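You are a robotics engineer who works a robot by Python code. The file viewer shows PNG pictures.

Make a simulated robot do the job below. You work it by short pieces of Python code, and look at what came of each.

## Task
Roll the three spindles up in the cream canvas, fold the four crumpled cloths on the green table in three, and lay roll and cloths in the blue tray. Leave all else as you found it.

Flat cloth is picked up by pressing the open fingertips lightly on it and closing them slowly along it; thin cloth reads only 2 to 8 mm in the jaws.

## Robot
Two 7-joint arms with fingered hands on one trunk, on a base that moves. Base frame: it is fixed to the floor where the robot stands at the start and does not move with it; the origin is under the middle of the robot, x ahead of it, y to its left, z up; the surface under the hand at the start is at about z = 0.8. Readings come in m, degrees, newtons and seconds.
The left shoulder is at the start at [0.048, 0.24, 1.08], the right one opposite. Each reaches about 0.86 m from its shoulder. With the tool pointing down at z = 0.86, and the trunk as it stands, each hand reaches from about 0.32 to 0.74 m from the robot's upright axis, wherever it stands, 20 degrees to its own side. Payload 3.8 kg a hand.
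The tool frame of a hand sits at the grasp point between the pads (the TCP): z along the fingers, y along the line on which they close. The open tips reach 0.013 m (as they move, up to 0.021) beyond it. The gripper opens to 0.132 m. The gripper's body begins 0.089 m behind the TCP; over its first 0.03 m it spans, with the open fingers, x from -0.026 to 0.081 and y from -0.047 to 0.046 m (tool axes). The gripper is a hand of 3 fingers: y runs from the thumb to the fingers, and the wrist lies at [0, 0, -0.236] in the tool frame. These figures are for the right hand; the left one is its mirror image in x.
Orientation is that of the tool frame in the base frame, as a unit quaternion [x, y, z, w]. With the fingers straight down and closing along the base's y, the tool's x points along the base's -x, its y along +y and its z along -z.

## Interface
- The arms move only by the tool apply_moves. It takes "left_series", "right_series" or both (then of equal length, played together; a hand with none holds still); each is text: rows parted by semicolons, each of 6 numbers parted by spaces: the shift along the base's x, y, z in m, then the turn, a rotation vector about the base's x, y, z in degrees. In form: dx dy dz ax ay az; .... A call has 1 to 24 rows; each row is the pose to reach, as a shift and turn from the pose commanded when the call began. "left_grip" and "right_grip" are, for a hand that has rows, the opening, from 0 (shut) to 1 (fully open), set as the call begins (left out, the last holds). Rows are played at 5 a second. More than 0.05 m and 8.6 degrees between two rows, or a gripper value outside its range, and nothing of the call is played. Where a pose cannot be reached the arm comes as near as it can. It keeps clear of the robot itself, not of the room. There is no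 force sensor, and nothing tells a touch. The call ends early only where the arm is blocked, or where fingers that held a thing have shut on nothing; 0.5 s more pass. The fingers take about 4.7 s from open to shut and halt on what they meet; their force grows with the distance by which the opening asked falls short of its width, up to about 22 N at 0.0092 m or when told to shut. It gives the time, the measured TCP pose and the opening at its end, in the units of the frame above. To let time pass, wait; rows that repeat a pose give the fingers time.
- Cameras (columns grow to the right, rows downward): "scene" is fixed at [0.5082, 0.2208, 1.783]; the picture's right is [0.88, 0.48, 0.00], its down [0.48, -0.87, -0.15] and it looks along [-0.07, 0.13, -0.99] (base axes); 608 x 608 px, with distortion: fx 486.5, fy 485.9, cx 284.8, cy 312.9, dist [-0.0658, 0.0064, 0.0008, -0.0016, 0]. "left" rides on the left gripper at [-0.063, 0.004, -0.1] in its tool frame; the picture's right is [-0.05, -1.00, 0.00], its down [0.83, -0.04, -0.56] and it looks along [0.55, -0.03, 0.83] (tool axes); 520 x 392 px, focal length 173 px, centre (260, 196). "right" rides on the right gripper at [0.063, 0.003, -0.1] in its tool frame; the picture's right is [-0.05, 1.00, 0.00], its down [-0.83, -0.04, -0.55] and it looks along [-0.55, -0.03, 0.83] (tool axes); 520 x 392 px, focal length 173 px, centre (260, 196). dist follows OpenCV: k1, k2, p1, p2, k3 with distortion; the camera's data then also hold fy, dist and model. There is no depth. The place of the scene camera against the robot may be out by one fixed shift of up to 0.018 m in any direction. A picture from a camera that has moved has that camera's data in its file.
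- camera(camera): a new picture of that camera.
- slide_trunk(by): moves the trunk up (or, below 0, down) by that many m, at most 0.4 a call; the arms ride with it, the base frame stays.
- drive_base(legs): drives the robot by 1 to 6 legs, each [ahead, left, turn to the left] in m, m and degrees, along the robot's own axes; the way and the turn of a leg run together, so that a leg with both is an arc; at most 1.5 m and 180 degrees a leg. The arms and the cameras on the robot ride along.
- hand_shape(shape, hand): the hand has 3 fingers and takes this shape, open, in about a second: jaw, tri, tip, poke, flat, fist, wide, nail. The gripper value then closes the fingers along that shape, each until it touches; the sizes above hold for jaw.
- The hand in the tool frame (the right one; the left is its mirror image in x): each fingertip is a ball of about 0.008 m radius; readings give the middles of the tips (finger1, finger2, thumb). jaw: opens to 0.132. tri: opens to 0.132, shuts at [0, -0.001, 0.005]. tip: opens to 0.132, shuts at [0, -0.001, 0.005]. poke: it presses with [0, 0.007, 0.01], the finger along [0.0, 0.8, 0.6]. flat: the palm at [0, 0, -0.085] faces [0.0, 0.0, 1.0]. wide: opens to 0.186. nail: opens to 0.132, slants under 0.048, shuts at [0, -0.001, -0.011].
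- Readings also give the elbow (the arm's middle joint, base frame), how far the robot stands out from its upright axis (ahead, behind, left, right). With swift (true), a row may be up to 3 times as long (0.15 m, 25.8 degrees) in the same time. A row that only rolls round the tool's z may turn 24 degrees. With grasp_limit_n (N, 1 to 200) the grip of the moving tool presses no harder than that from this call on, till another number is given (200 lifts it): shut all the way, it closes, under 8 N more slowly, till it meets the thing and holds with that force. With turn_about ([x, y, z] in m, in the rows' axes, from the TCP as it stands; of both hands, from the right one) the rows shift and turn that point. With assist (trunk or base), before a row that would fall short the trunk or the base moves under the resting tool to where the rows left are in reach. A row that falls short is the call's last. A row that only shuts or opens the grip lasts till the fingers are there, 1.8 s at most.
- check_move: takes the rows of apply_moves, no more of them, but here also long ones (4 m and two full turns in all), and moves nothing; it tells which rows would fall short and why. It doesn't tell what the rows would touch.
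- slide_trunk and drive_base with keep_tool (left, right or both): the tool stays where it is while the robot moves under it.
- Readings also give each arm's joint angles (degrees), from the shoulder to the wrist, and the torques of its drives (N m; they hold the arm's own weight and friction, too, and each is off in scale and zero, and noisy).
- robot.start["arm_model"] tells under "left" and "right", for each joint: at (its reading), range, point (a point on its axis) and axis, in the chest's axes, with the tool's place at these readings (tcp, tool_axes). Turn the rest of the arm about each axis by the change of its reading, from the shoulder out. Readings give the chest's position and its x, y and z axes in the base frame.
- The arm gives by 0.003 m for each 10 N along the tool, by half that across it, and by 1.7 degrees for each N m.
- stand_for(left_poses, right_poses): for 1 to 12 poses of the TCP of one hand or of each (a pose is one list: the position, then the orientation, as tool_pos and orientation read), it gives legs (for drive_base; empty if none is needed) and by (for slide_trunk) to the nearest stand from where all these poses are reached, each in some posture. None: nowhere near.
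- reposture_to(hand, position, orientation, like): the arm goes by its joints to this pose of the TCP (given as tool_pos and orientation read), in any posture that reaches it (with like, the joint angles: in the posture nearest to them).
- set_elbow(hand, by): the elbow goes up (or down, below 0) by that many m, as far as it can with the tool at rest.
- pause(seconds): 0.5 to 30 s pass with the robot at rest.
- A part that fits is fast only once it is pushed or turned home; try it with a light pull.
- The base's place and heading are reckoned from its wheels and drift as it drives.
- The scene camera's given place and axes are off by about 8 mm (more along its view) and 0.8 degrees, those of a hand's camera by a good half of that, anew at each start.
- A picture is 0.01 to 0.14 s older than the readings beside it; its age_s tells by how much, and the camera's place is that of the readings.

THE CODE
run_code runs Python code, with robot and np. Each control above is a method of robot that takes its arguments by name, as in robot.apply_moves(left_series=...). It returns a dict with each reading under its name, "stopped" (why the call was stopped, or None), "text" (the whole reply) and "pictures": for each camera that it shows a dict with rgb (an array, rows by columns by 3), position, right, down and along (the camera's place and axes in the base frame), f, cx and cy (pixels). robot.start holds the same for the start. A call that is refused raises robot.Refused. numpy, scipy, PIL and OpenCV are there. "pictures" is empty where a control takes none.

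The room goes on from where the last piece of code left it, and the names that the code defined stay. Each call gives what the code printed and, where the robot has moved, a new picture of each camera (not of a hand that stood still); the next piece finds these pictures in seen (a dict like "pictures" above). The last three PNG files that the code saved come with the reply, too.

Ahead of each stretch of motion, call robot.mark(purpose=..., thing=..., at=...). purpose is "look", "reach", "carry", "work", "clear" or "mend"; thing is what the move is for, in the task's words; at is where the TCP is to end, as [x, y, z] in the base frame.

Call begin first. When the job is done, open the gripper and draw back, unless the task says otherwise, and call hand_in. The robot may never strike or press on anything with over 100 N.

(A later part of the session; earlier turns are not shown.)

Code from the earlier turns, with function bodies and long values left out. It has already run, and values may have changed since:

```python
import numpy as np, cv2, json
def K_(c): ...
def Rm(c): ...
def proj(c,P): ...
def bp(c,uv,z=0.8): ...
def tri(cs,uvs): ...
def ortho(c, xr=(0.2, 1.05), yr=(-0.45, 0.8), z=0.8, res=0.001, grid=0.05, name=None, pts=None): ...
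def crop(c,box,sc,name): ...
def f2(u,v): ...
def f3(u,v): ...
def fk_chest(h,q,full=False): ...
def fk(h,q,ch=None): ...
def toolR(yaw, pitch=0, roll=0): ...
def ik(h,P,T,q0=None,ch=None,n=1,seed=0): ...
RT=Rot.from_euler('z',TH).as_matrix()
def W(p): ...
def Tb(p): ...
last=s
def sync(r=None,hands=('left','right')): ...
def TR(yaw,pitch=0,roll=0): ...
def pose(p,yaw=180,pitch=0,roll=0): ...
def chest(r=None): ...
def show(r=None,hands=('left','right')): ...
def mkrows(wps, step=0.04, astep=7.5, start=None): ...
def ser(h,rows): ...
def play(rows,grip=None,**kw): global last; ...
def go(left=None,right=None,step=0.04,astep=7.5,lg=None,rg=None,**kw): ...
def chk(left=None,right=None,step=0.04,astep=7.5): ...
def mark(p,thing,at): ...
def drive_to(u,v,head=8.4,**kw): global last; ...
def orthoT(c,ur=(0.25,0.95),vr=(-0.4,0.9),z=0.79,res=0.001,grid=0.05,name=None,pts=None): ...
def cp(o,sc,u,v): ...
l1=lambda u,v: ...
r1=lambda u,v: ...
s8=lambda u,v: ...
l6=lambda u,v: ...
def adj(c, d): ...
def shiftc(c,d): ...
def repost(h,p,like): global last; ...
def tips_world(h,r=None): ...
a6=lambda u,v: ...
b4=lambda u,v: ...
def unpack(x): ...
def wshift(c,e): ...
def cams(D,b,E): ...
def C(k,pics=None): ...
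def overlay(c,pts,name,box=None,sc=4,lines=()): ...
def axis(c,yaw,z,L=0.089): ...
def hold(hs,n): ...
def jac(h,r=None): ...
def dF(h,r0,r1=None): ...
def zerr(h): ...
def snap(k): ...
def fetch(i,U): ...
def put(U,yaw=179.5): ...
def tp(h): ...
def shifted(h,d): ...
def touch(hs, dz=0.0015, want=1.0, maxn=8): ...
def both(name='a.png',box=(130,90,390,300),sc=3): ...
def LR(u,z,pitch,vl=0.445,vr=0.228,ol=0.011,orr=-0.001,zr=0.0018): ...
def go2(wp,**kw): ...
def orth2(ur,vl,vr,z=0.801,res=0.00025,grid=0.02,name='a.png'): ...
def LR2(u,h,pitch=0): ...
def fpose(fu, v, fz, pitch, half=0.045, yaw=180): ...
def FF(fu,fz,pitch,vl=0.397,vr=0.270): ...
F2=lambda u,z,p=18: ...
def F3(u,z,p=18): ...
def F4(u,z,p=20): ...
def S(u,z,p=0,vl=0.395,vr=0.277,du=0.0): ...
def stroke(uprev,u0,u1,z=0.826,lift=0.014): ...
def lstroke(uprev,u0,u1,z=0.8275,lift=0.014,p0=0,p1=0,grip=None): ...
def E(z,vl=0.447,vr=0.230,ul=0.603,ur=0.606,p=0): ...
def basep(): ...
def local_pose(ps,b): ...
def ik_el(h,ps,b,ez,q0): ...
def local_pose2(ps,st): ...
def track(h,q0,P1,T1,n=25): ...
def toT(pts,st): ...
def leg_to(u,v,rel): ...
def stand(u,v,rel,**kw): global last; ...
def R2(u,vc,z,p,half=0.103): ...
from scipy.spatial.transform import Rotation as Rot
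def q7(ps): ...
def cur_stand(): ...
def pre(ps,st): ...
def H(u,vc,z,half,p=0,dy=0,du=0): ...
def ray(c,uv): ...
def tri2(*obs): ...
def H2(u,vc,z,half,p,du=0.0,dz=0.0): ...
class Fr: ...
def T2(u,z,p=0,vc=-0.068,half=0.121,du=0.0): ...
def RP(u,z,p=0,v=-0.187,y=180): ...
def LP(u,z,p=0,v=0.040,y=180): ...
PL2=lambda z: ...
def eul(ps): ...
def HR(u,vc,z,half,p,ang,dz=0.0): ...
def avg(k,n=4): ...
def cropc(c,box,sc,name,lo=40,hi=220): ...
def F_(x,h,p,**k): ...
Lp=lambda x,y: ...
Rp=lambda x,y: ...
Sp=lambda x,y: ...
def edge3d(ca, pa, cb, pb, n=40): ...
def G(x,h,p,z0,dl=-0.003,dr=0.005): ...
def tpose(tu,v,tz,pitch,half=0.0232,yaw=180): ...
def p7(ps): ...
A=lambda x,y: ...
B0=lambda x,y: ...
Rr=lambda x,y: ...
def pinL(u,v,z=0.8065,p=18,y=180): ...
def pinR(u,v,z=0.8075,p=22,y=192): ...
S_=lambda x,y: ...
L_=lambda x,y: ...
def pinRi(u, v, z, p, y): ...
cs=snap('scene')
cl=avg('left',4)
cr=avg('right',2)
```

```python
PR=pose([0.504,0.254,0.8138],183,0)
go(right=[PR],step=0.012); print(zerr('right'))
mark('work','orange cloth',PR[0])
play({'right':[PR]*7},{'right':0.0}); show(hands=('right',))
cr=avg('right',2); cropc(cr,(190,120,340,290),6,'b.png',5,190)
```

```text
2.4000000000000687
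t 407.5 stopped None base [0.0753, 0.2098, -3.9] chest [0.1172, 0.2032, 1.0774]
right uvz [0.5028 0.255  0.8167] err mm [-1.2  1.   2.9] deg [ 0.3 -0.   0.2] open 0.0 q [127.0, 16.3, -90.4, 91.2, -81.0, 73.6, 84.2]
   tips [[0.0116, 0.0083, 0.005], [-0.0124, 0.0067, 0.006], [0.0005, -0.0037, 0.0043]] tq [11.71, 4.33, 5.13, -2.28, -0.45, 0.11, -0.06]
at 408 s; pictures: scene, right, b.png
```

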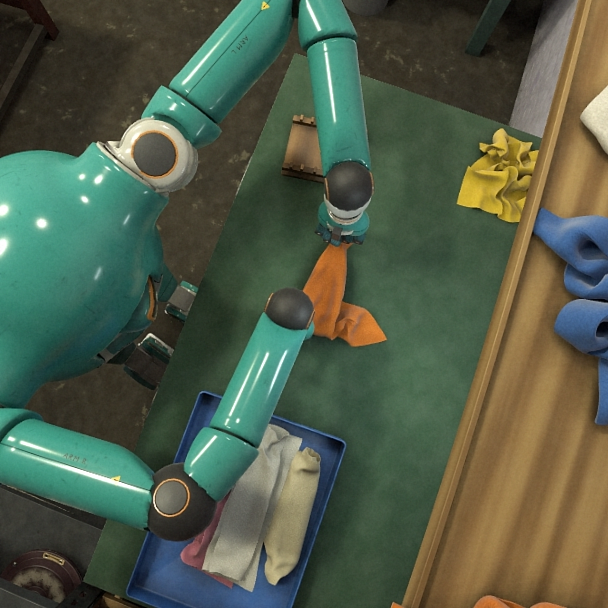

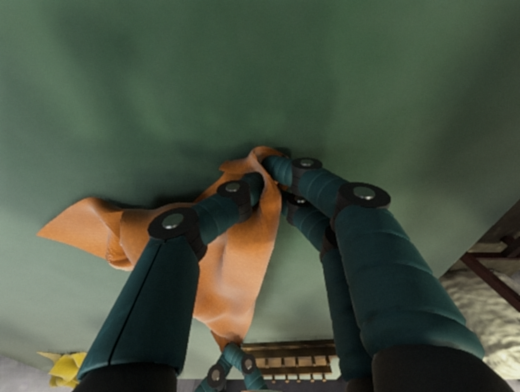

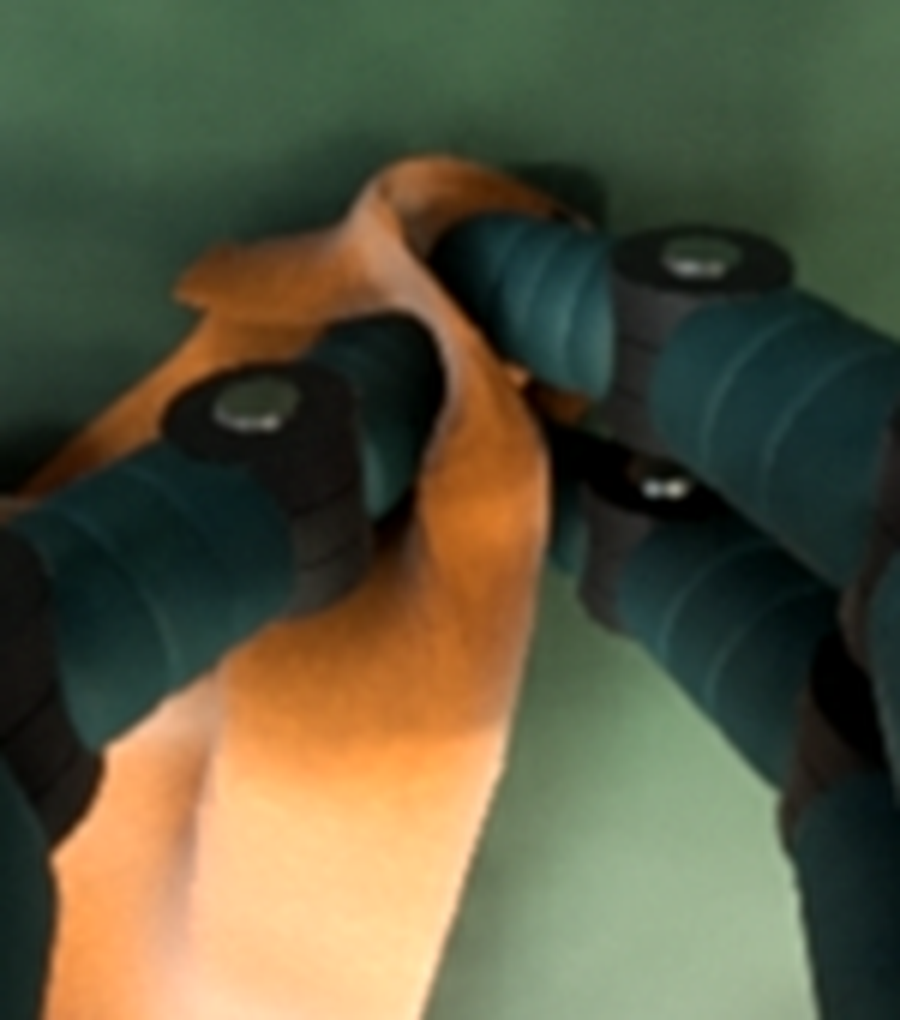

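```python
wp=[(pose([0.543,0.46,0.865],180,5),pose([0.515,0.25,0.85],182,3)),HR(0.555,0.33,0.93,0.109,10,0),HR(0.585,0.28,1.03,0.111,20,0),HR(0.605,0.23,1.10,0.112,27,0),HR(0.61,0.20,1.14,0.112,30,0)]
mark('carry','orange cloth',wp[-1][1][0])
go2(wp,step=0.028); show()
both('a.png',(130,70,390,392),3)
```

```text
t 410.8 stopped None base [0.0753, 0.2097, -3.9] chest [0.1174, 0.2032, 1.0784]
left uvz [0.6092 0.3112 1.1405] err mm [-0.8 -0.8  0.5] deg [ 0.1  0.2 -0.2] open 0.0 q [134.6, 81.3, -59.8, 118.8, -81.9, 107.2, 79.9]
   tips [[-0.0121, 0.0069, 0.0064], [0.0122, 0.0029, 0.0017], [-0.0005, -0.0004, 0.0014]] tq [9.53, 1.28, 4.26, -2.41, -0.59, 0.61, 0.07]
right uvz [0.6094 0.0878 1.1421] err mm [-0.6 -0.2  0.6] deg [-0.1  0.3  0.2] open 0.0 q [148.8, 50.5, -78.4, 97.0, -81.3, 87.7, 68.0]
   tips [[0.0116, 0.0083, 0.005], [-0.0124, 0.0067, 0.006], [-0.0003, -0.0029, 0.0039]] tq [11.42, 4.51, 5.61, -4.75, -0.75, 0.6, -0.08]
at 411 s; pictures: scene, right, left, a.png
```

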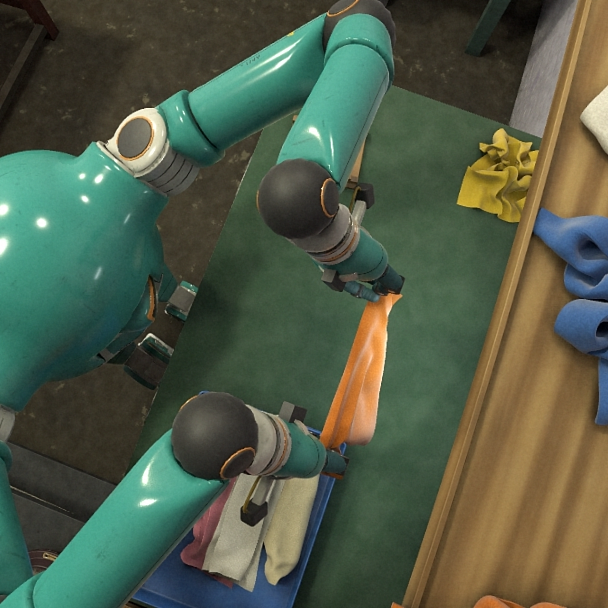

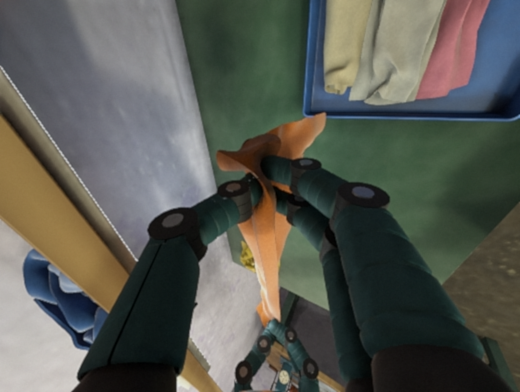

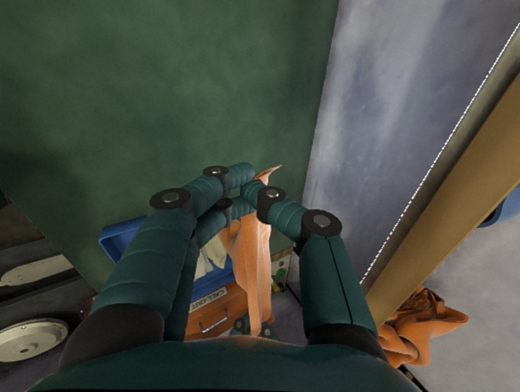

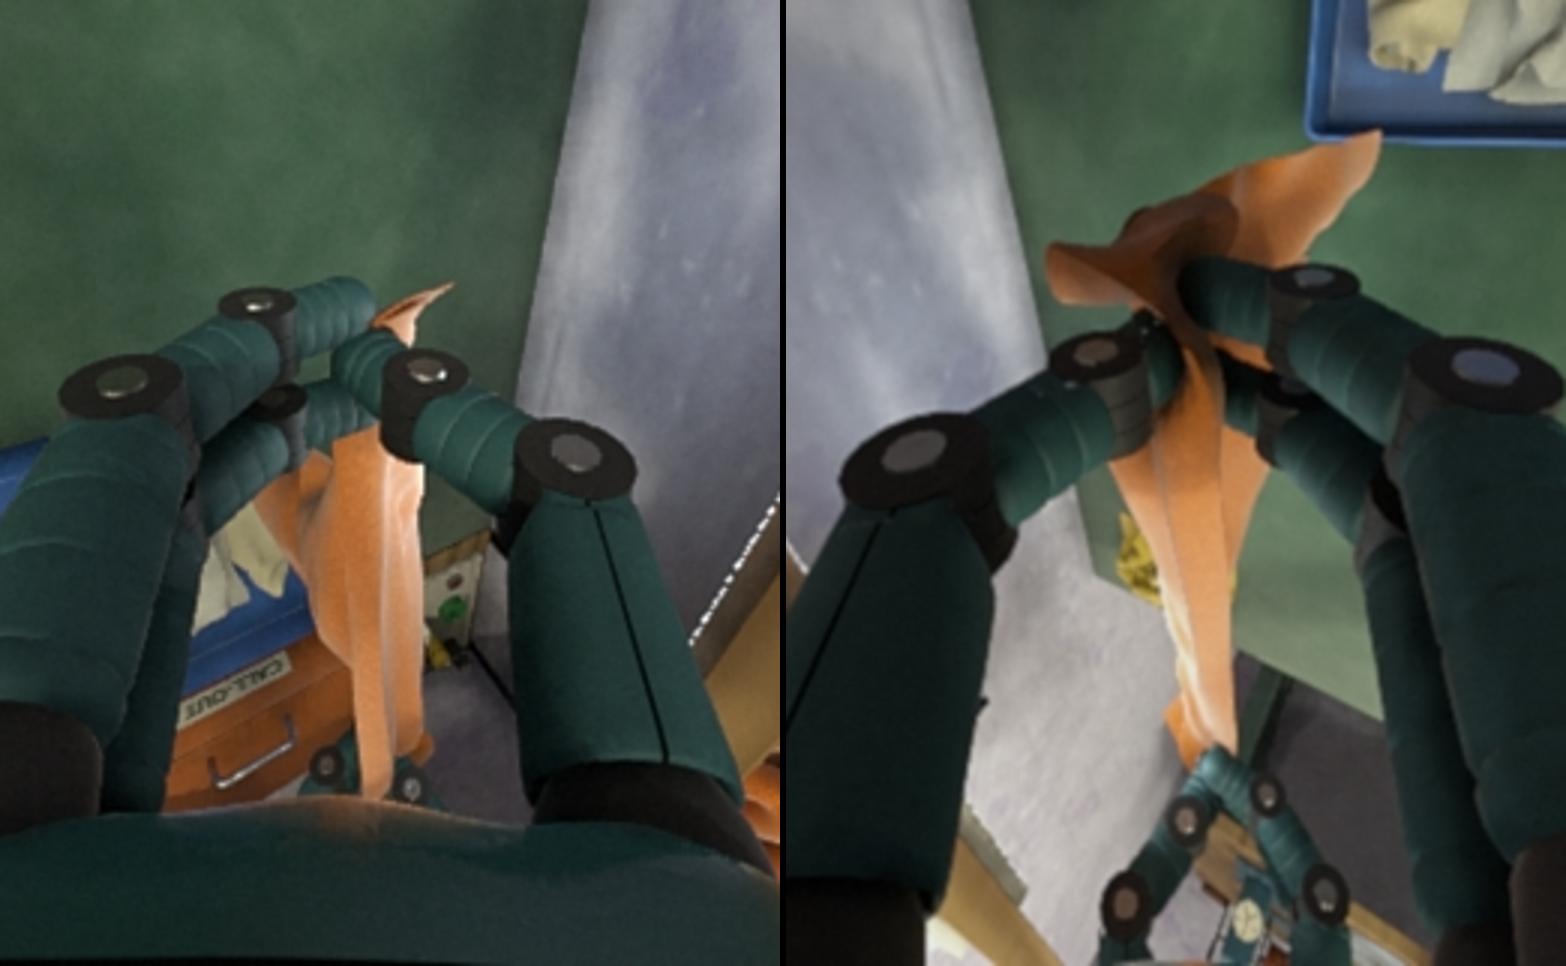

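```python
cl=avg('left',3); cr=avg('right',3); cs=avg('scene',3)
cropc(cr,(205,100,340,340),5,'a.png',5,220); cropc(cl,(205,150,300,345),5,'b.png',5,230); cropc(cs,(300,280,420,490),5,'c.png',10,250)
```

```text
at 412 s; pictures: a.png, b.png, c.png
```

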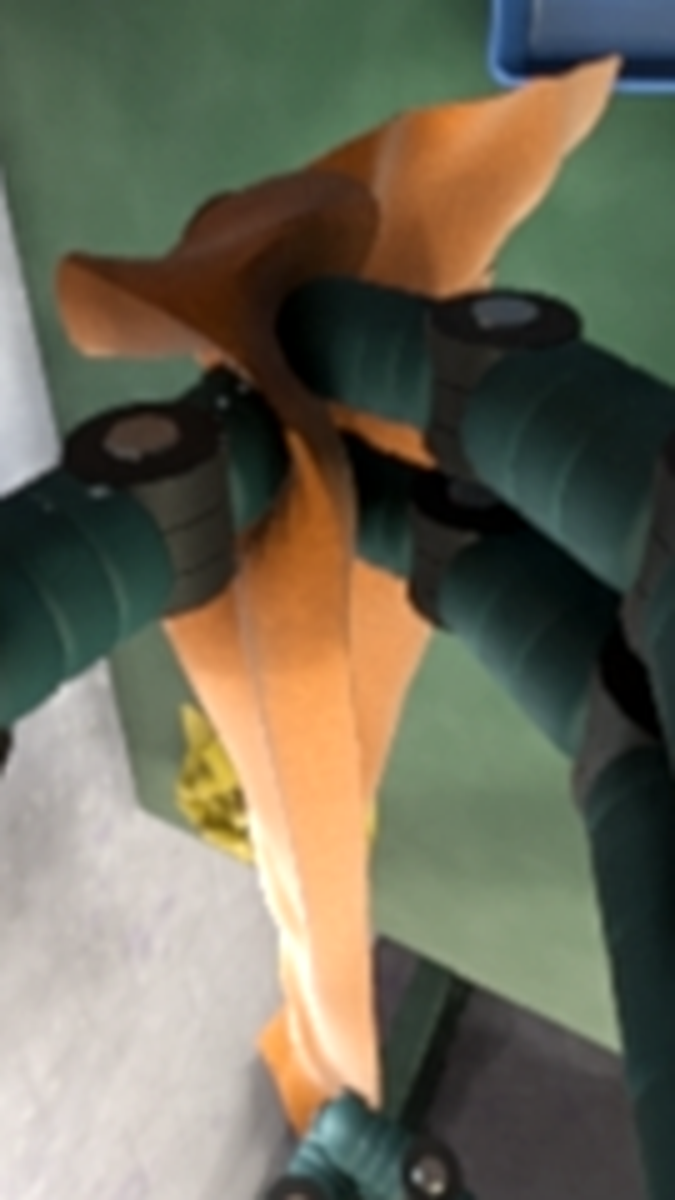

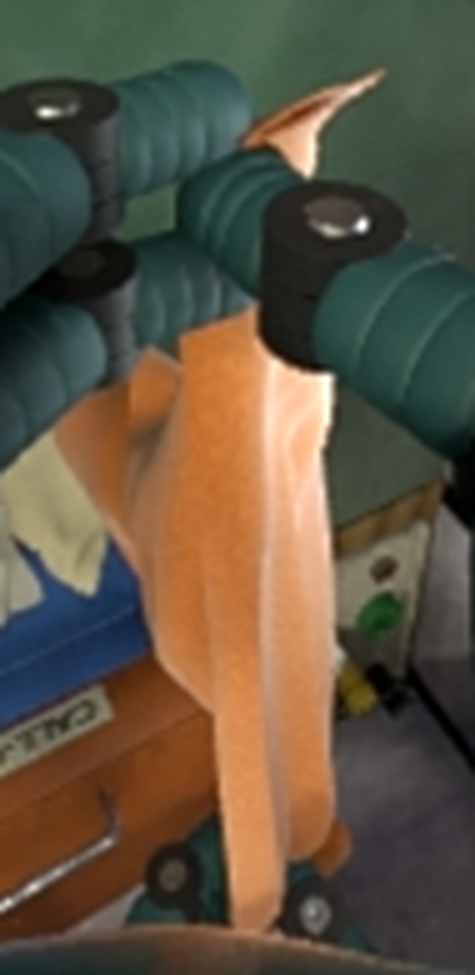

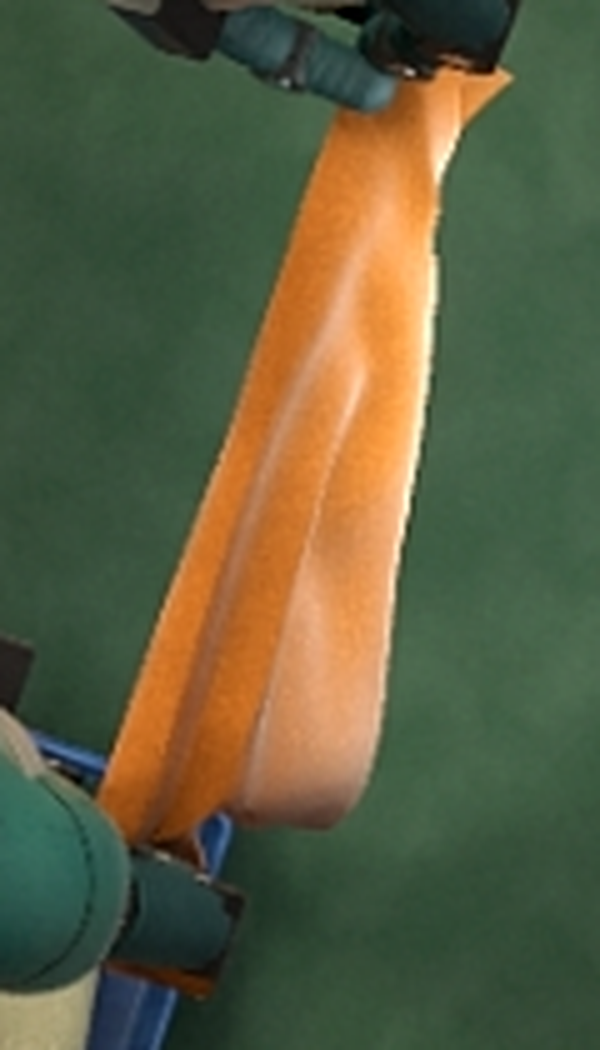

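```python
mark('mend','orange cloth',W([0.50,0.19,0.90]))
wp=[(pose([0.607,0.33,1.15],180,26),pose([0.60,0.14,1.06],180,25)),(pose([0.605,0.335,1.16],180,22),pose([0.585,0.22,0.99],180,22))]
go2(wp,step=0.03)
pl=pose([0.605,0.335,1.16],180,22)
play({'left':[pl]*8,'right':[pose([0.585,0.22,0.99],180,22)]*4+[pose([0.575,0.205,0.985],180,22),pose([0.555,0.19,0.965],182,22),pose([0.53,0.18,0.94],184,23),pose([0.505,0.18,0.915],185,24)]},{'right':0.2}); show()
```

```text
t 416.4 stopped None base [0.0753, 0.2098, -3.9] chest [0.1175, 0.2032, 1.0787]
left uvz [0.6045 0.3351 1.1599] err mm [-0.5  0.1 -0.1] deg [ 0.2 -0.1  0.1] open 0.0 q [141.0, 83.5, -65.9, 110.8, -73.9, 109.3, 73.2]
   tips [[-0.0121, 0.0069, 0.0064], [0.0122, 0.0029, 0.0017], [-0.0005, -0.0004, 0.0014]] tq [9.47, -1.61, 4.83, -2.39, -0.36, -0.11, 0.07]
right uvz [0.5043 0.1797 0.9152] err mm [-0.7 -0.3  0.2] deg [-0.  -0.1  0.1] open 0.027 q [139.2, 33.2, -89.5, 121.2, -97.1, 75.9, 102.7]
   tips [[0.0115, 0.0209, 0.0054], [-0.012, 0.0216, 0.0059], [0.0001, -0.0219, 0.0034]] tq [11.45, 4.86, 5.97, -2.46, -0.52, 0.11, -0.1]
at 416 s; pictures: scene, right, left
```

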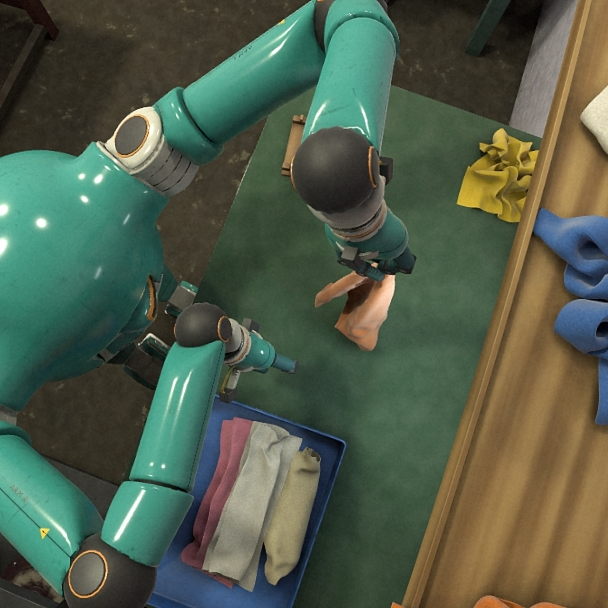

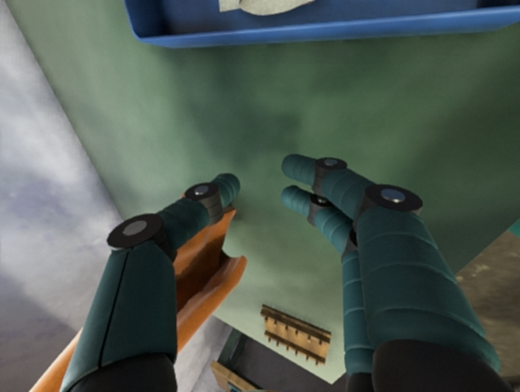

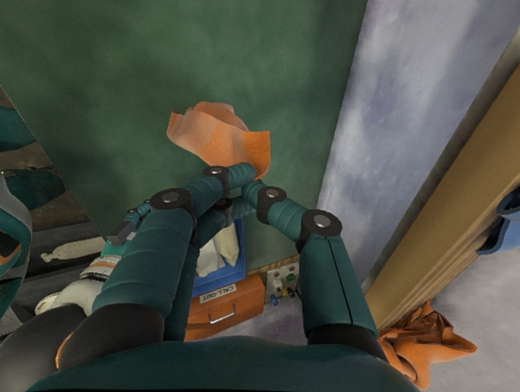

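```python
cl=avg('left',3); cr=avg('right',3); cs=avg('scene',3)
cropc(cs,(305,255,410,360),8,'a.png',10,250); cropc(cl,(155,85,285,195),7,'b.png',10,200); cropc(cr,(160,190,270,370),5,'c.png',5,200)
```

```text
at 418 s; pictures: a.png, b.png, c.png
```

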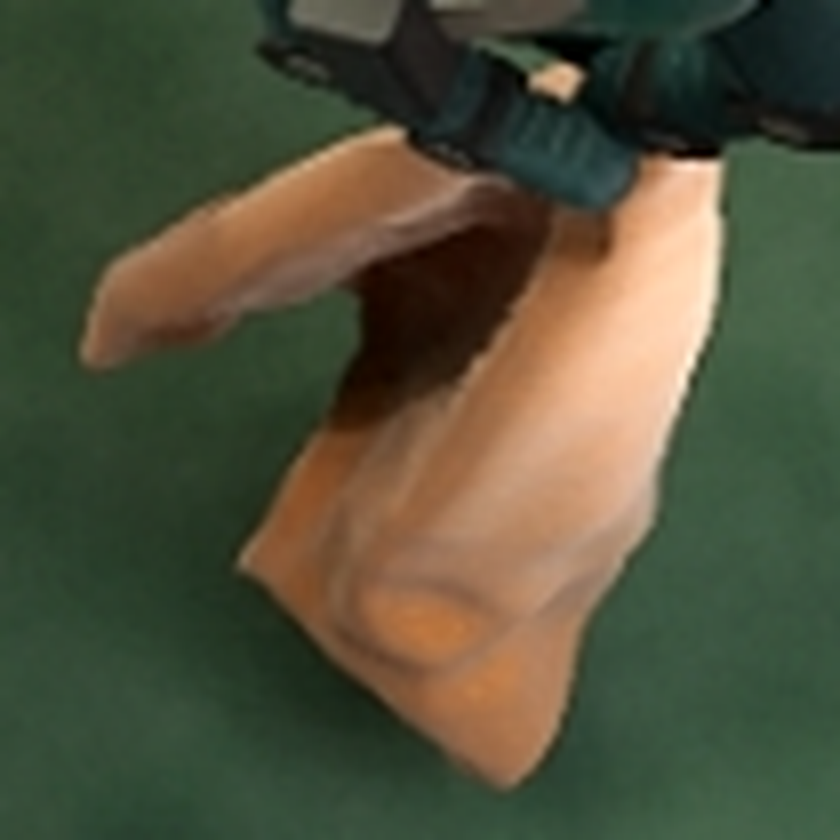

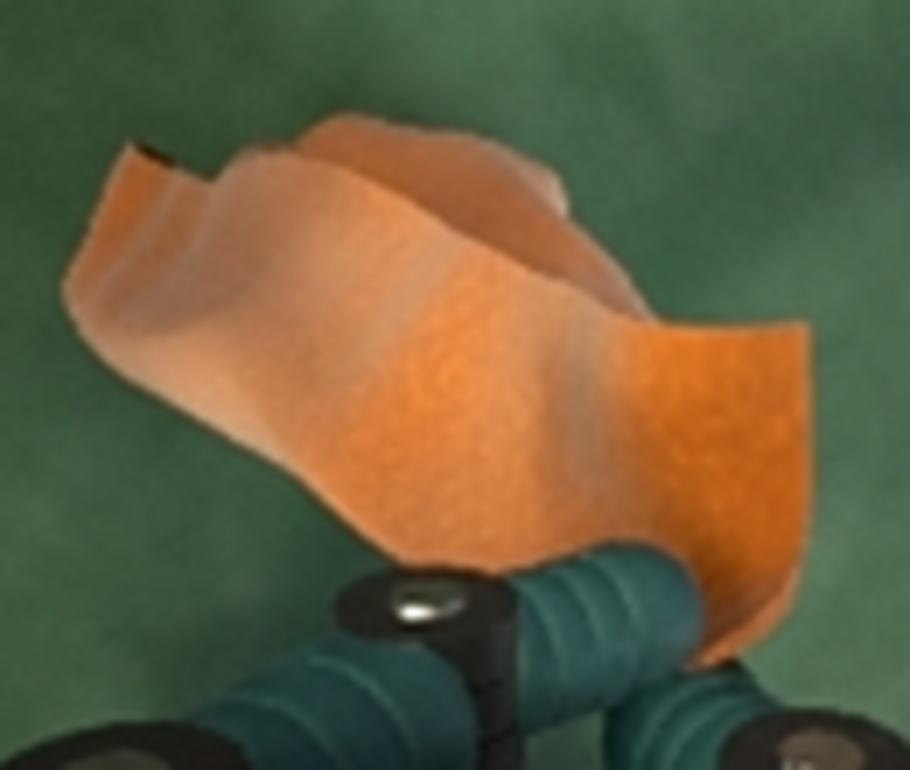

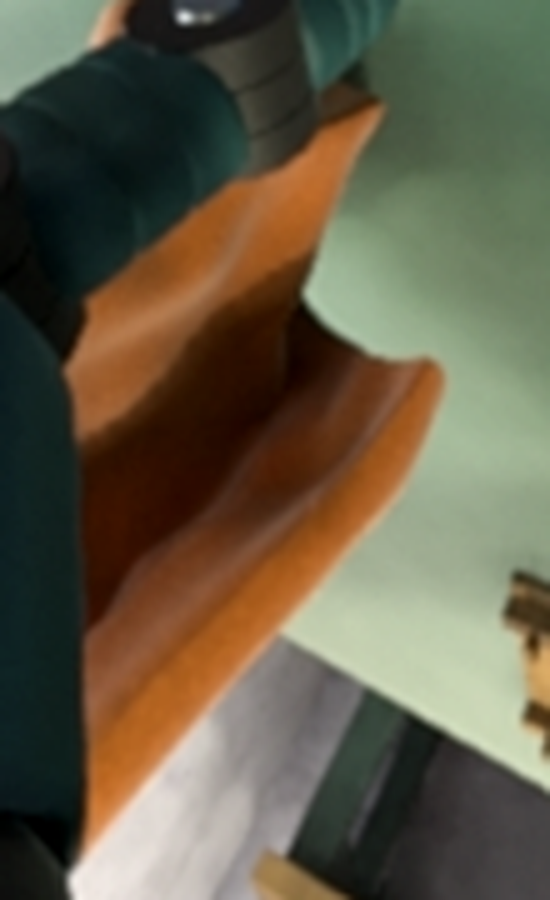

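```python
S_=lambda x,y:(305+x/8,255+y/8); L_=lambda x,y:(155+x/7,85+y/7); R_=lambda x,y:(160+x/5,190+y/5)
print('lobe',tri2((cs,S_(90,365)),(cr,R_(432,358))),tri2((cs,S_(90,365)),(cl,L_(65,295))))
print('bottomcorner',tri2((cs,S_(240,568)),(cr,R_(385,100))))
print('valley',tri2((cs,S_(355,290)),(cr,R_(303,295))))
for nm,p in [('tip',(130,145)),('notch',(215,180)),('FLlobe',(345,115)),('FL2',(560,180))]:
    for z in (0.88,0.90,0.93,0.98):
        P=bp(cl,L_(*p),z); s_=np.array(proj(cs,P)).ravel(); r_=np.array(proj(cr,P)).ravel()
        print(nm,z,np.round(Tb(P),3).ravel(),'scene',np.round((s_-[305,255])*8),'right',np.round((r_-[160,190])*5))
print(last["left joints allow a turn about the tool's z of"],last["right joints allow a turn about the tool's z of"])
```

```text
lobe (array([0.5349, 0.3237, 0.8781]), np.float64(0.0001)) (array([0.5337, 0.3228, 0.8845]), np.float64(0.0012))
bottomcorner (array([0.5861, 0.3012, 0.8142]), np.float64(0.0002))
valley (array([0.5927, 0.3644, 0.8528]), np.float64(0.0059))
tip 0.88 [0.555 0.357 0.88 ] scene [223. 260.] right [368. 408.]
tip 0.9 [0.556 0.36  0.9  ] scene [238. 234.] right [328. 472.]
tip 0.93 [0.557 0.363 0.93 ] scene [261. 193.] right [258. 584.]
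tip 0.98 [0.559 0.369 0.98 ] scene [304. 118.] right [107. 826.]
notch 0.88 [0.574 0.349 0.88 ] scene [287. 320.] right [312. 366.]
notch 0.9 [0.574 0.352 0.9  ] scene [300. 292.] right [272. 430.]
notch 0.93 [0.573 0.356 0.93 ] scene [320. 248.] right [202. 541.]
notch 0.98 [0.573 0.362 0.98 ] scene [357. 168.] right [ 51. 782.]
FLlobe 0.88 [0.609 0.364 0.88 ] scene [451. 311.] right [223. 353.]
FLlobe 0.9 [0.607 0.366 0.9  ] scene [459. 284.] right [186. 412.]
FLlobe 0.93 [0.603 0.369 0.93 ] scene [470. 240.] right [121. 515.]
FLlobe 0.98 [0.598 0.374 0.98 ] scene [492. 161.] right [-19. 738.]
FL2 0.88 [0.666 0.348 0.88 ] scene [665. 462.] right [ 74. 256.]
FL2 0.9 [0.661 0.351 0.9  ] scene [665. 429.] right [ 38. 313.]
FL2 0.93 [0.653 0.355 0.93 ] scene [666. 378.] right [-25. 412.]
FL2 0.98 [0.64  0.362 0.98 ] scene [667. 284.] right [-161.  627.]
[240.0, -100.0] [70.0, -270.0]
at 418 s; pictures: none, as the robot has not moved
```

```python
Rz=Rot.from_euler('z',-8.4,degrees=True).as_matrix()
for ro in (50,-50):
    M=Rz@TR(139,0,ro); print(ro,np.round(M.T,2))
```

```text
50 [[-0.66 -0.49 -0.58]
 [-0.75  0.42  0.5 ]
 [-0.    0.77 -0.64]]
-50 [[-0.66 -0.49  0.58]
 [-0.75  0.42 -0.5 ]
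 [ 0.   -0.77 -0.64]]
at 418 s; pictures: none, as the robot has not moved
```

```python
def poseA(p,ang,pitch=0,roll=0): return (W(p),RT@Rot.from_euler('z',ang,degrees=True).as_matrix()@toolR(180,pitch,roll))
d49=np.array([0.656,0.755,0])
tgt=np.array([0.543,0.330,0.897])
pre1=poseA(tgt-0.04*d49+[0,0,0.003],-41,0,48); g1=poseA(tgt,-41,0,48)
print(np.round((Rz@g1[1]).T,2))
r=chk(right=[pre1,g1])
mark('mend','orange cloth',g1[0])
go(right=[pre1],step=0.03,rg=0.3); show(hands=('right',))
cr=avg('right',2); cs=avg('scene',2); cl=avg('left',2)
cropc(cr,(170,100,350,330),4,'a.png',5,200); cropc(cs,(270,255,410,380),6,'b.png',10,250)
```

```text
[[-0.44 -0.5  -0.74]
 [-0.75  0.66  0.  ]
 [ 0.49  0.56 -0.67]]
16 rows: every row is in reach
right fingertips at the last pose, as now bent (base frame): [[0.468, 0.414, 0.885], [0.477, 0.428, 0.903], [0.509, 0.397, 0.895]]
t 420.3 stopped None base [0.0753, 0.2098, -3.9] chest [0.1175, 0.2033, 1.0784]
right uvz [0.5164 0.2996 0.9014] err mm [-0.4 -0.2  1.4] deg [-0.1  0.1 -0. ] open 0.0396 q [112.8, 29.6, -78.3, 124.2, -137.3, 64.3, 159.1]
   tips [[0.0133, 0.0282, 0.0051], [-0.0121, 0.0275, 0.0065], [-0.0001, -0.0296, 0.0036]] tq [12.27, 3.4, 7.27, -0.45, -0.67, -0.24, -0.07]
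at 420 s; pictures: scene, right, a.png, b.png
```

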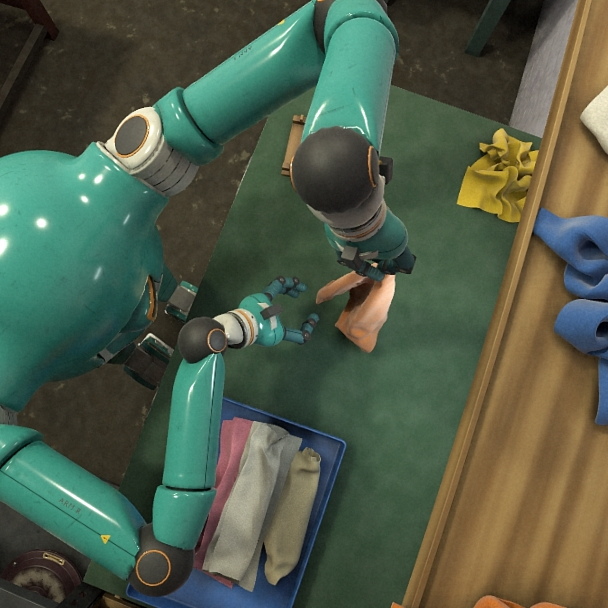

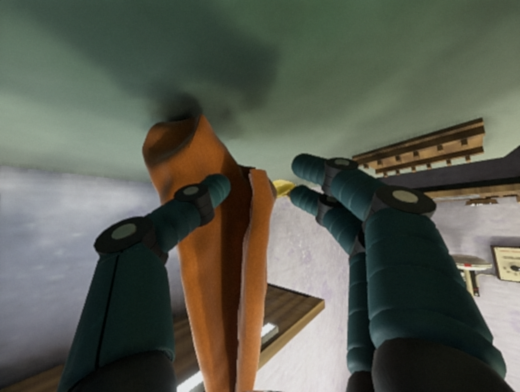

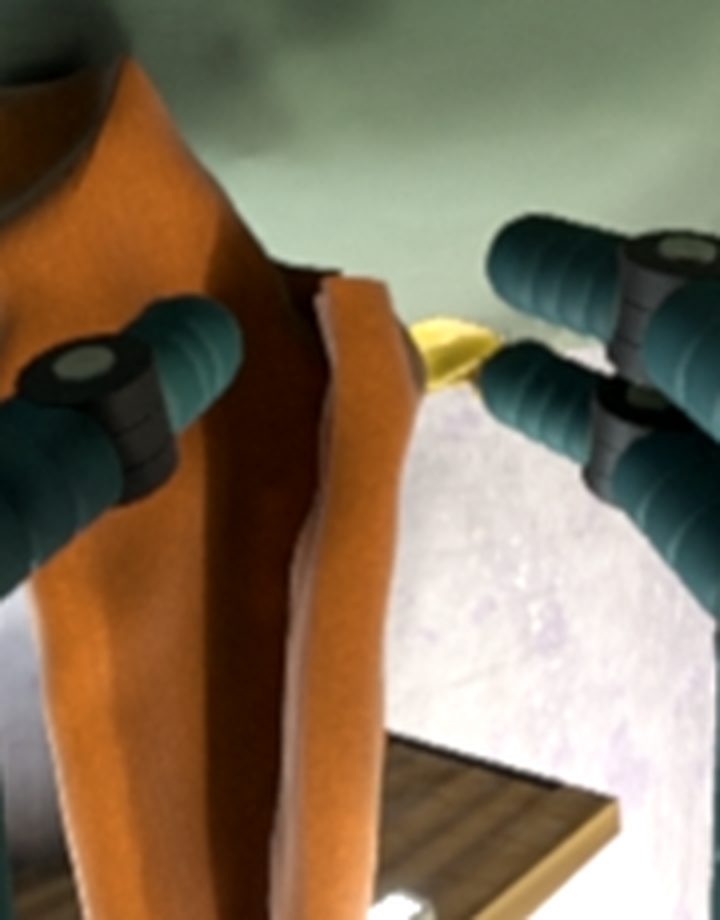

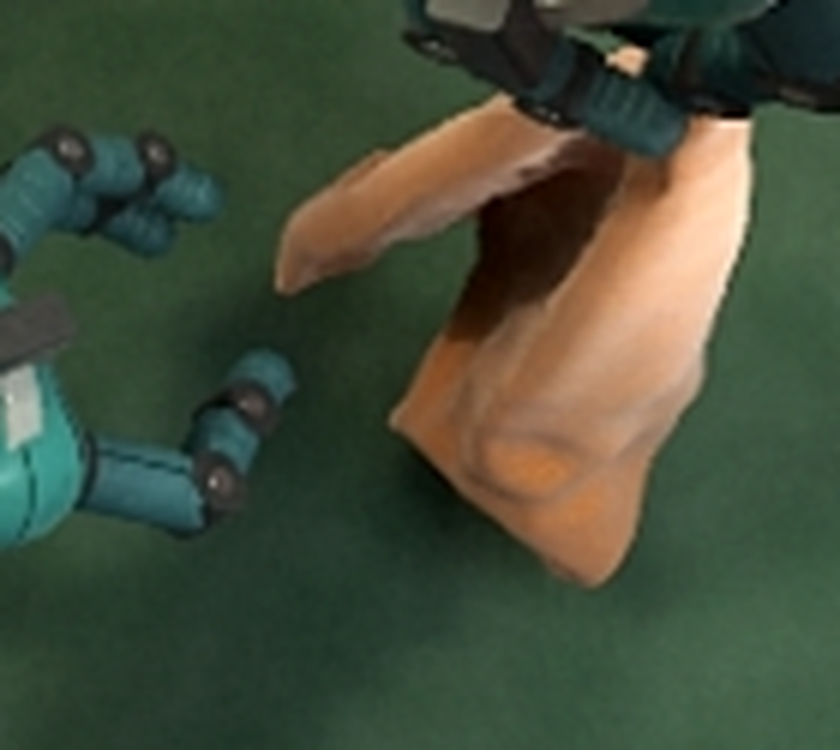

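```python
X,res=tri2((cr,(170+358/4,100+280/4)),(cs,(270+287/6,255+293/6))); print(X,res)
tgt=X+np.array([0.004,0.003,0.017])+0.008*d49; print(tgt)
g1=poseA(tgt,-41,0,48)
go(right=[g1],step=0.012)
mark('work','orange cloth',g1[0])
play({'right':[g1]*8},{'right':0.0}); show(hands=('right',))
cr=avg('right',2); cs=avg('scene',2)
cropc(cr,(170,100,350,330),4,'a.png',5,200); cropc(cs,(270,255,410,380),6,'b.png',10,250)
```

```text
[0.5378 0.3204 0.8813] 0.0025
[0.547048 0.32944  0.8983  ]
t 425.4 stopped None base [0.0753, 0.2098, -3.9] chest [0.1175, 0.2033, 1.0782]
right uvz [0.5465 0.3291 0.8986] err mm [-0.5 -0.3  0.3] deg [-0.  -0.1  0. ] open 0.0 q [110.7, 24.4, -75.7, 114.6, -136.1, 63.1, 152.3]
   tips [[0.0124, 0.0035, 0.0058], [-0.0118, 0.0042, 0.006], [-0.0002, -0.0068, 0.0053]] tq [12.62, 2.88, 7.11, -0.38, -0.62, -0.3, -0.06]
at 425 s; pictures: scene, right, a.png, b.png
```

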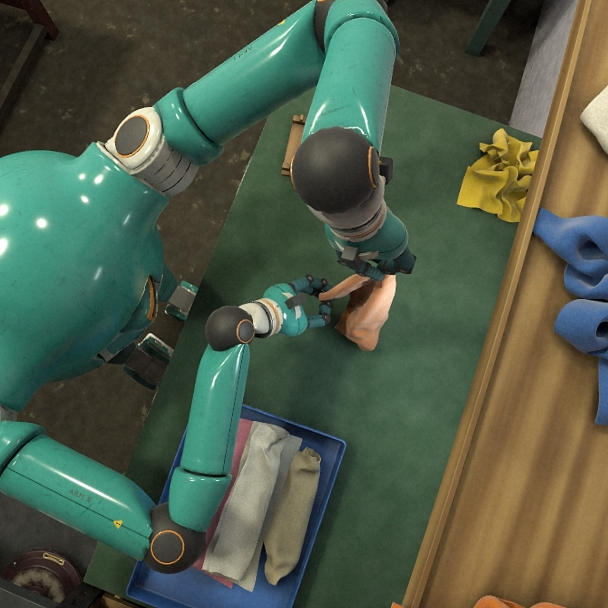

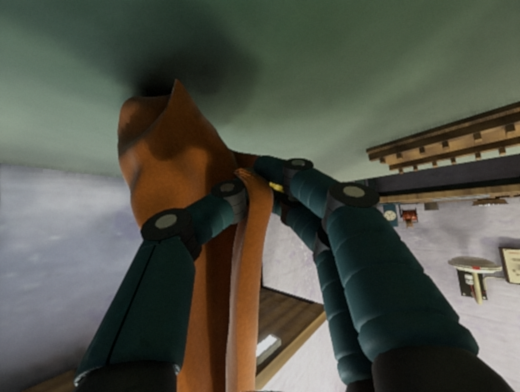

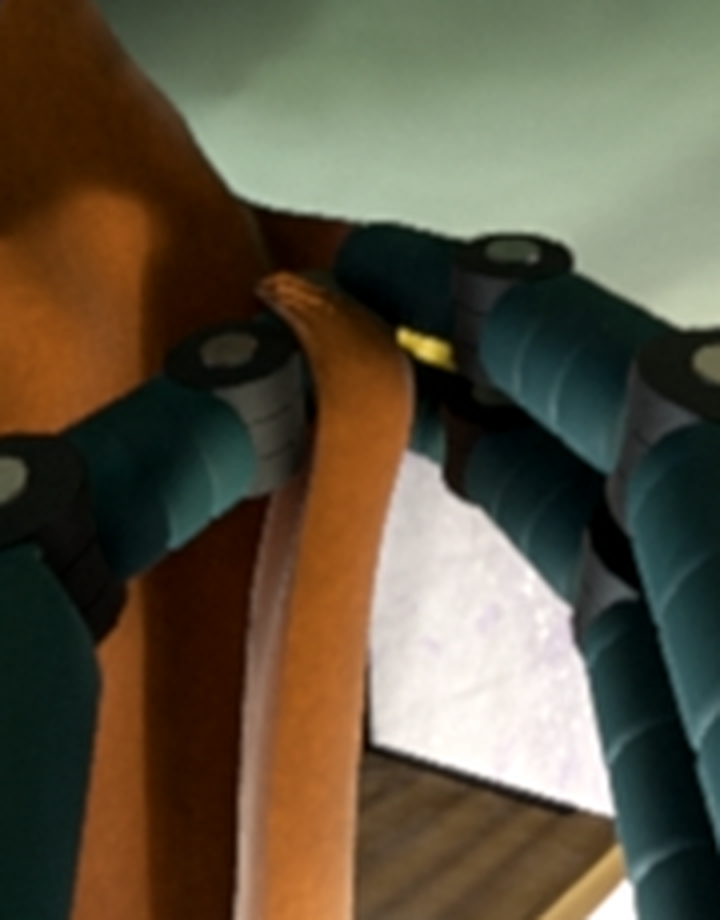

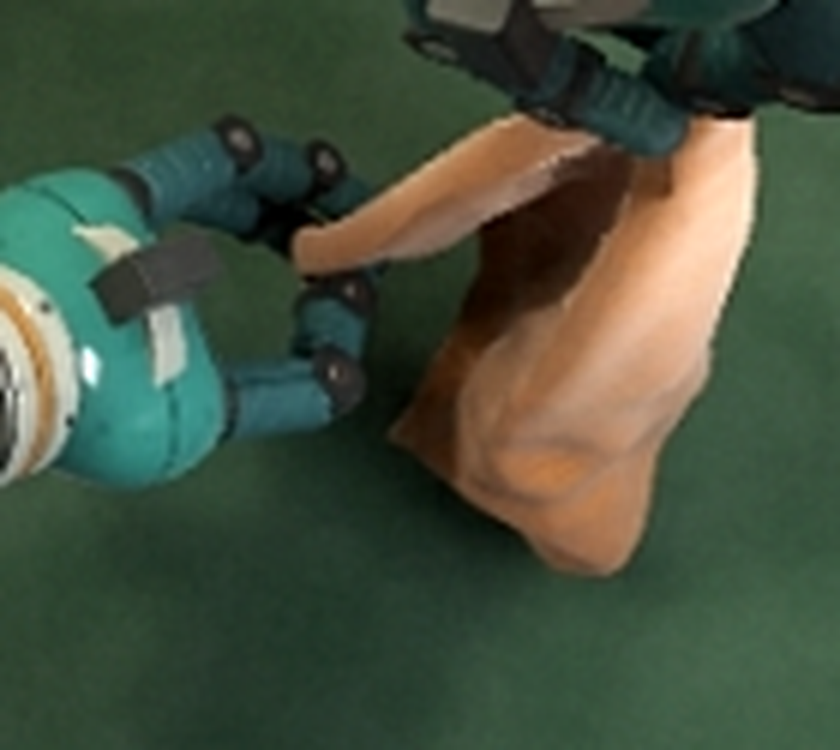

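```python
Lw=[pose([0.60,0.37,1.15],180,22),pose([0.595,0.41,1.135],180,22),pose([0.59,0.44,1.12],180,24)]
Rw=[poseA([0.54,0.27,0.935],-32,5,42),poseA([0.55,0.215,1.01],-20,12,32),poseA([0.57,0.205,1.11],-8,20,18)]
for a,b in zip(Lw,Rw): print(np.linalg.norm(a[0]-b[0]))
chk(left=Lw,right=Rw)
mark('carry','orange cloth',Rw[-1][0])
go(left=Lw,right=Rw,step=0.028); show()
```

```text
0.24459149617269998
0.23595550427993833
0.2360614326822575
7 rows: every row is in reach
left fingertips at the last pose, as now bent (base frame): [[0.513, 0.533, 1.112], [0.518, 0.509, 1.117], [0.519, 0.522, 1.118]]
right fingertips at the last pose, as now bent (base frame): [[0.531, 0.277, 1.101], [0.531, 0.3, 1.108], [0.542, 0.287, 1.108]]
t 427.9 stopped None base [0.0752, 0.2098, -3.9] chest [0.1172, 0.2034, 1.0787]
left uvz [0.5892 0.4398 1.1199] err mm [-0.8 -0.2 -0.1] deg [ 0.2 -0.1 -0.1] open 0.0 q [133.6, 105.8, -63.7, 122.2, -74.3, 103.4, 60.8]
   tips [[-0.0121, 0.0069, 0.0064], [0.0122, 0.0029, 0.0017], [-0.0005, -0.0004, 0.0014]] tq [5.29, -1.5, 4.64, -2.3, -0.42, -0.2, 0.09]
right uvz [0.5691 0.2047 1.1103] err mm [-0.9 -0.3  0.3] deg [-0.2  0.2 -0.2] open 0.0 q [140.1, 39.2, -66.1, 96.9, -81.2, 84.7, 92.2]
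   tips [[0.0124, 0.0035, 0.0058], [-0.0118, 0.0042, 0.006], [-0.0002, -0.0068, 0.0053]] tq [12.48, 4.4, 6.38, -3.5, -0.49, -0.23, -0.05]
at 428 s; pictures: scene, right, left
```

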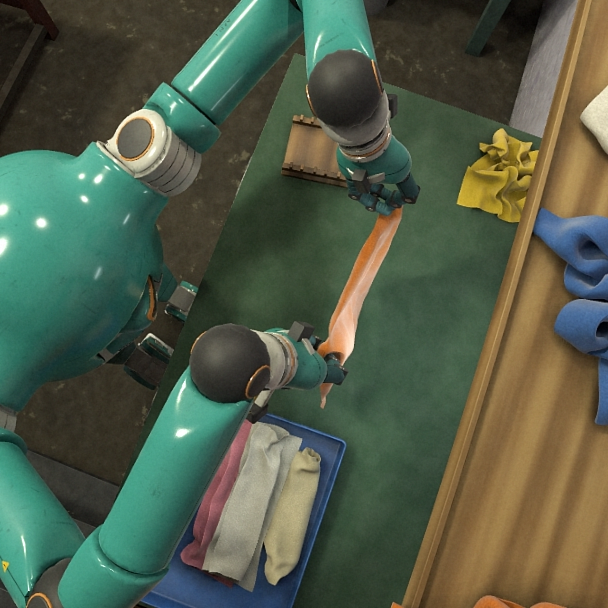

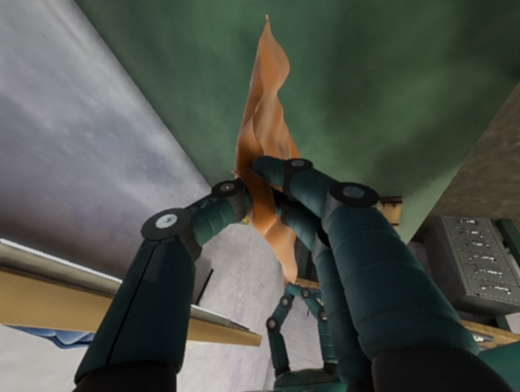

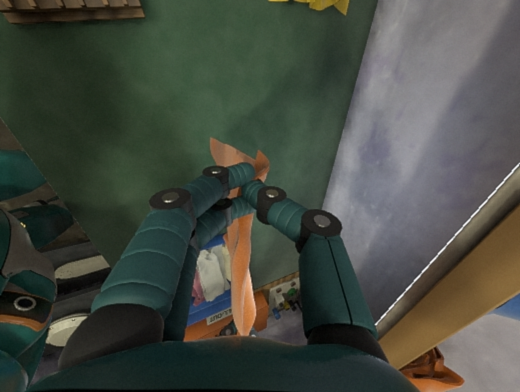

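```python
cl=avg('left',3); cr=avg('right',3); cs=avg('scene',3)
cropc(cr,(220,5,320,300),4,'a.png',5,220); cropc(cl,(195,125,285,345),5,'b.png',5,220); cropc(cs,(300,195,420,420),5,'c.png',10,250)
```

```text
at 430 s; pictures: a.png, b.png, c.png
```

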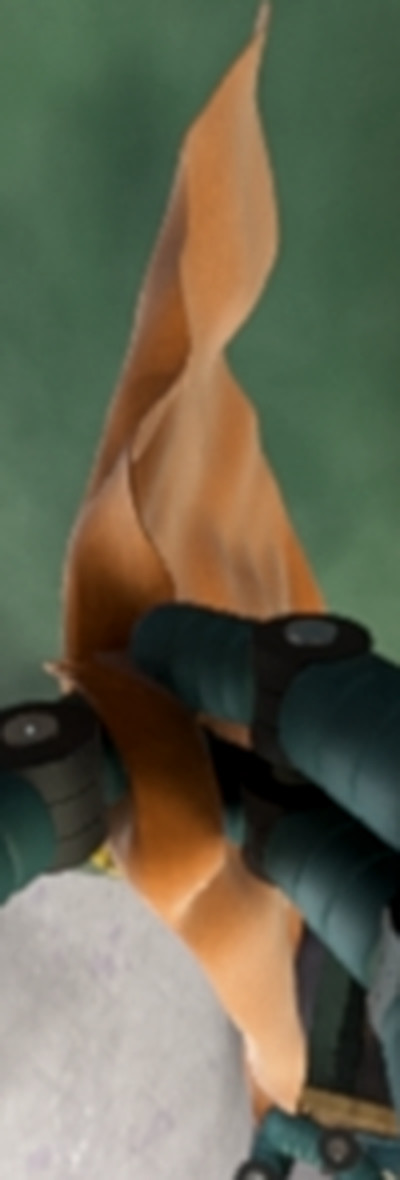

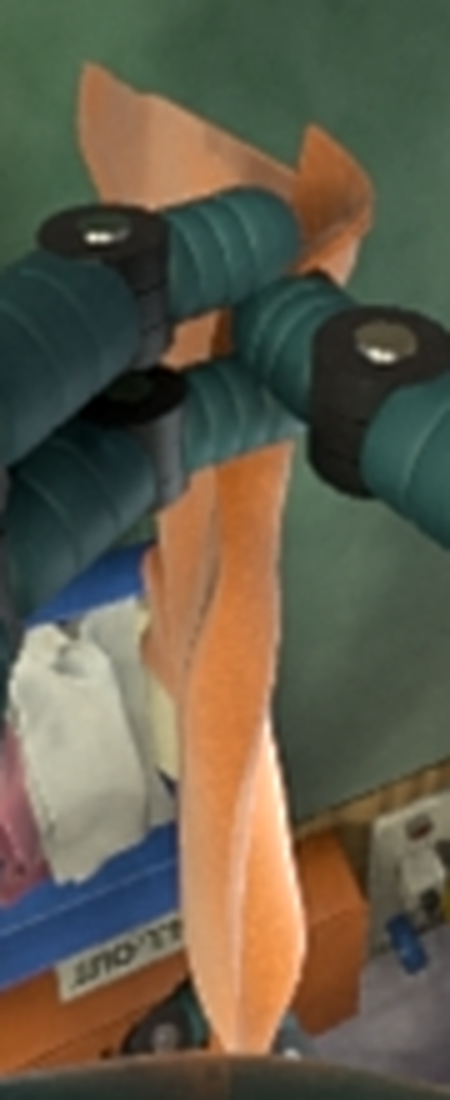

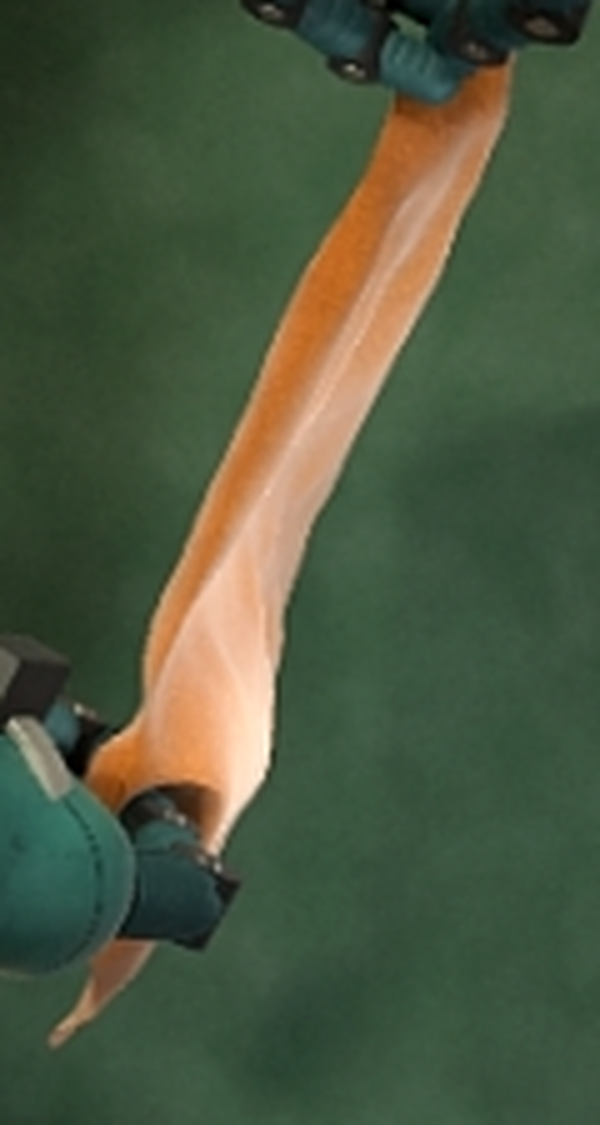

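```python
print('BR',tri2((cr,(286.2,6.2)),(cs,(310.4,404))))
for z in (0.85,0.87,0.89,0.91): print(z,np.round(Tb(bp(cl,(213,137.6),z)),3).ravel(), np.round(np.array(proj(cs,bp(cl,(213,137.6),z))).ravel()))
```

```text
BR (array([0.5872, 0.1436, 0.9105]), np.float64(0.0005))
0.85 [0.61  0.406 0.85 ] [367. 277.]
0.87 [0.607 0.411 0.87 ] [368. 272.]
0.89 [0.604 0.416 0.89 ] [369. 266.]
0.91 [0.6   0.422 0.91 ] [370. 260.]
at 430 s; pictures: none, as the robot has not moved
```

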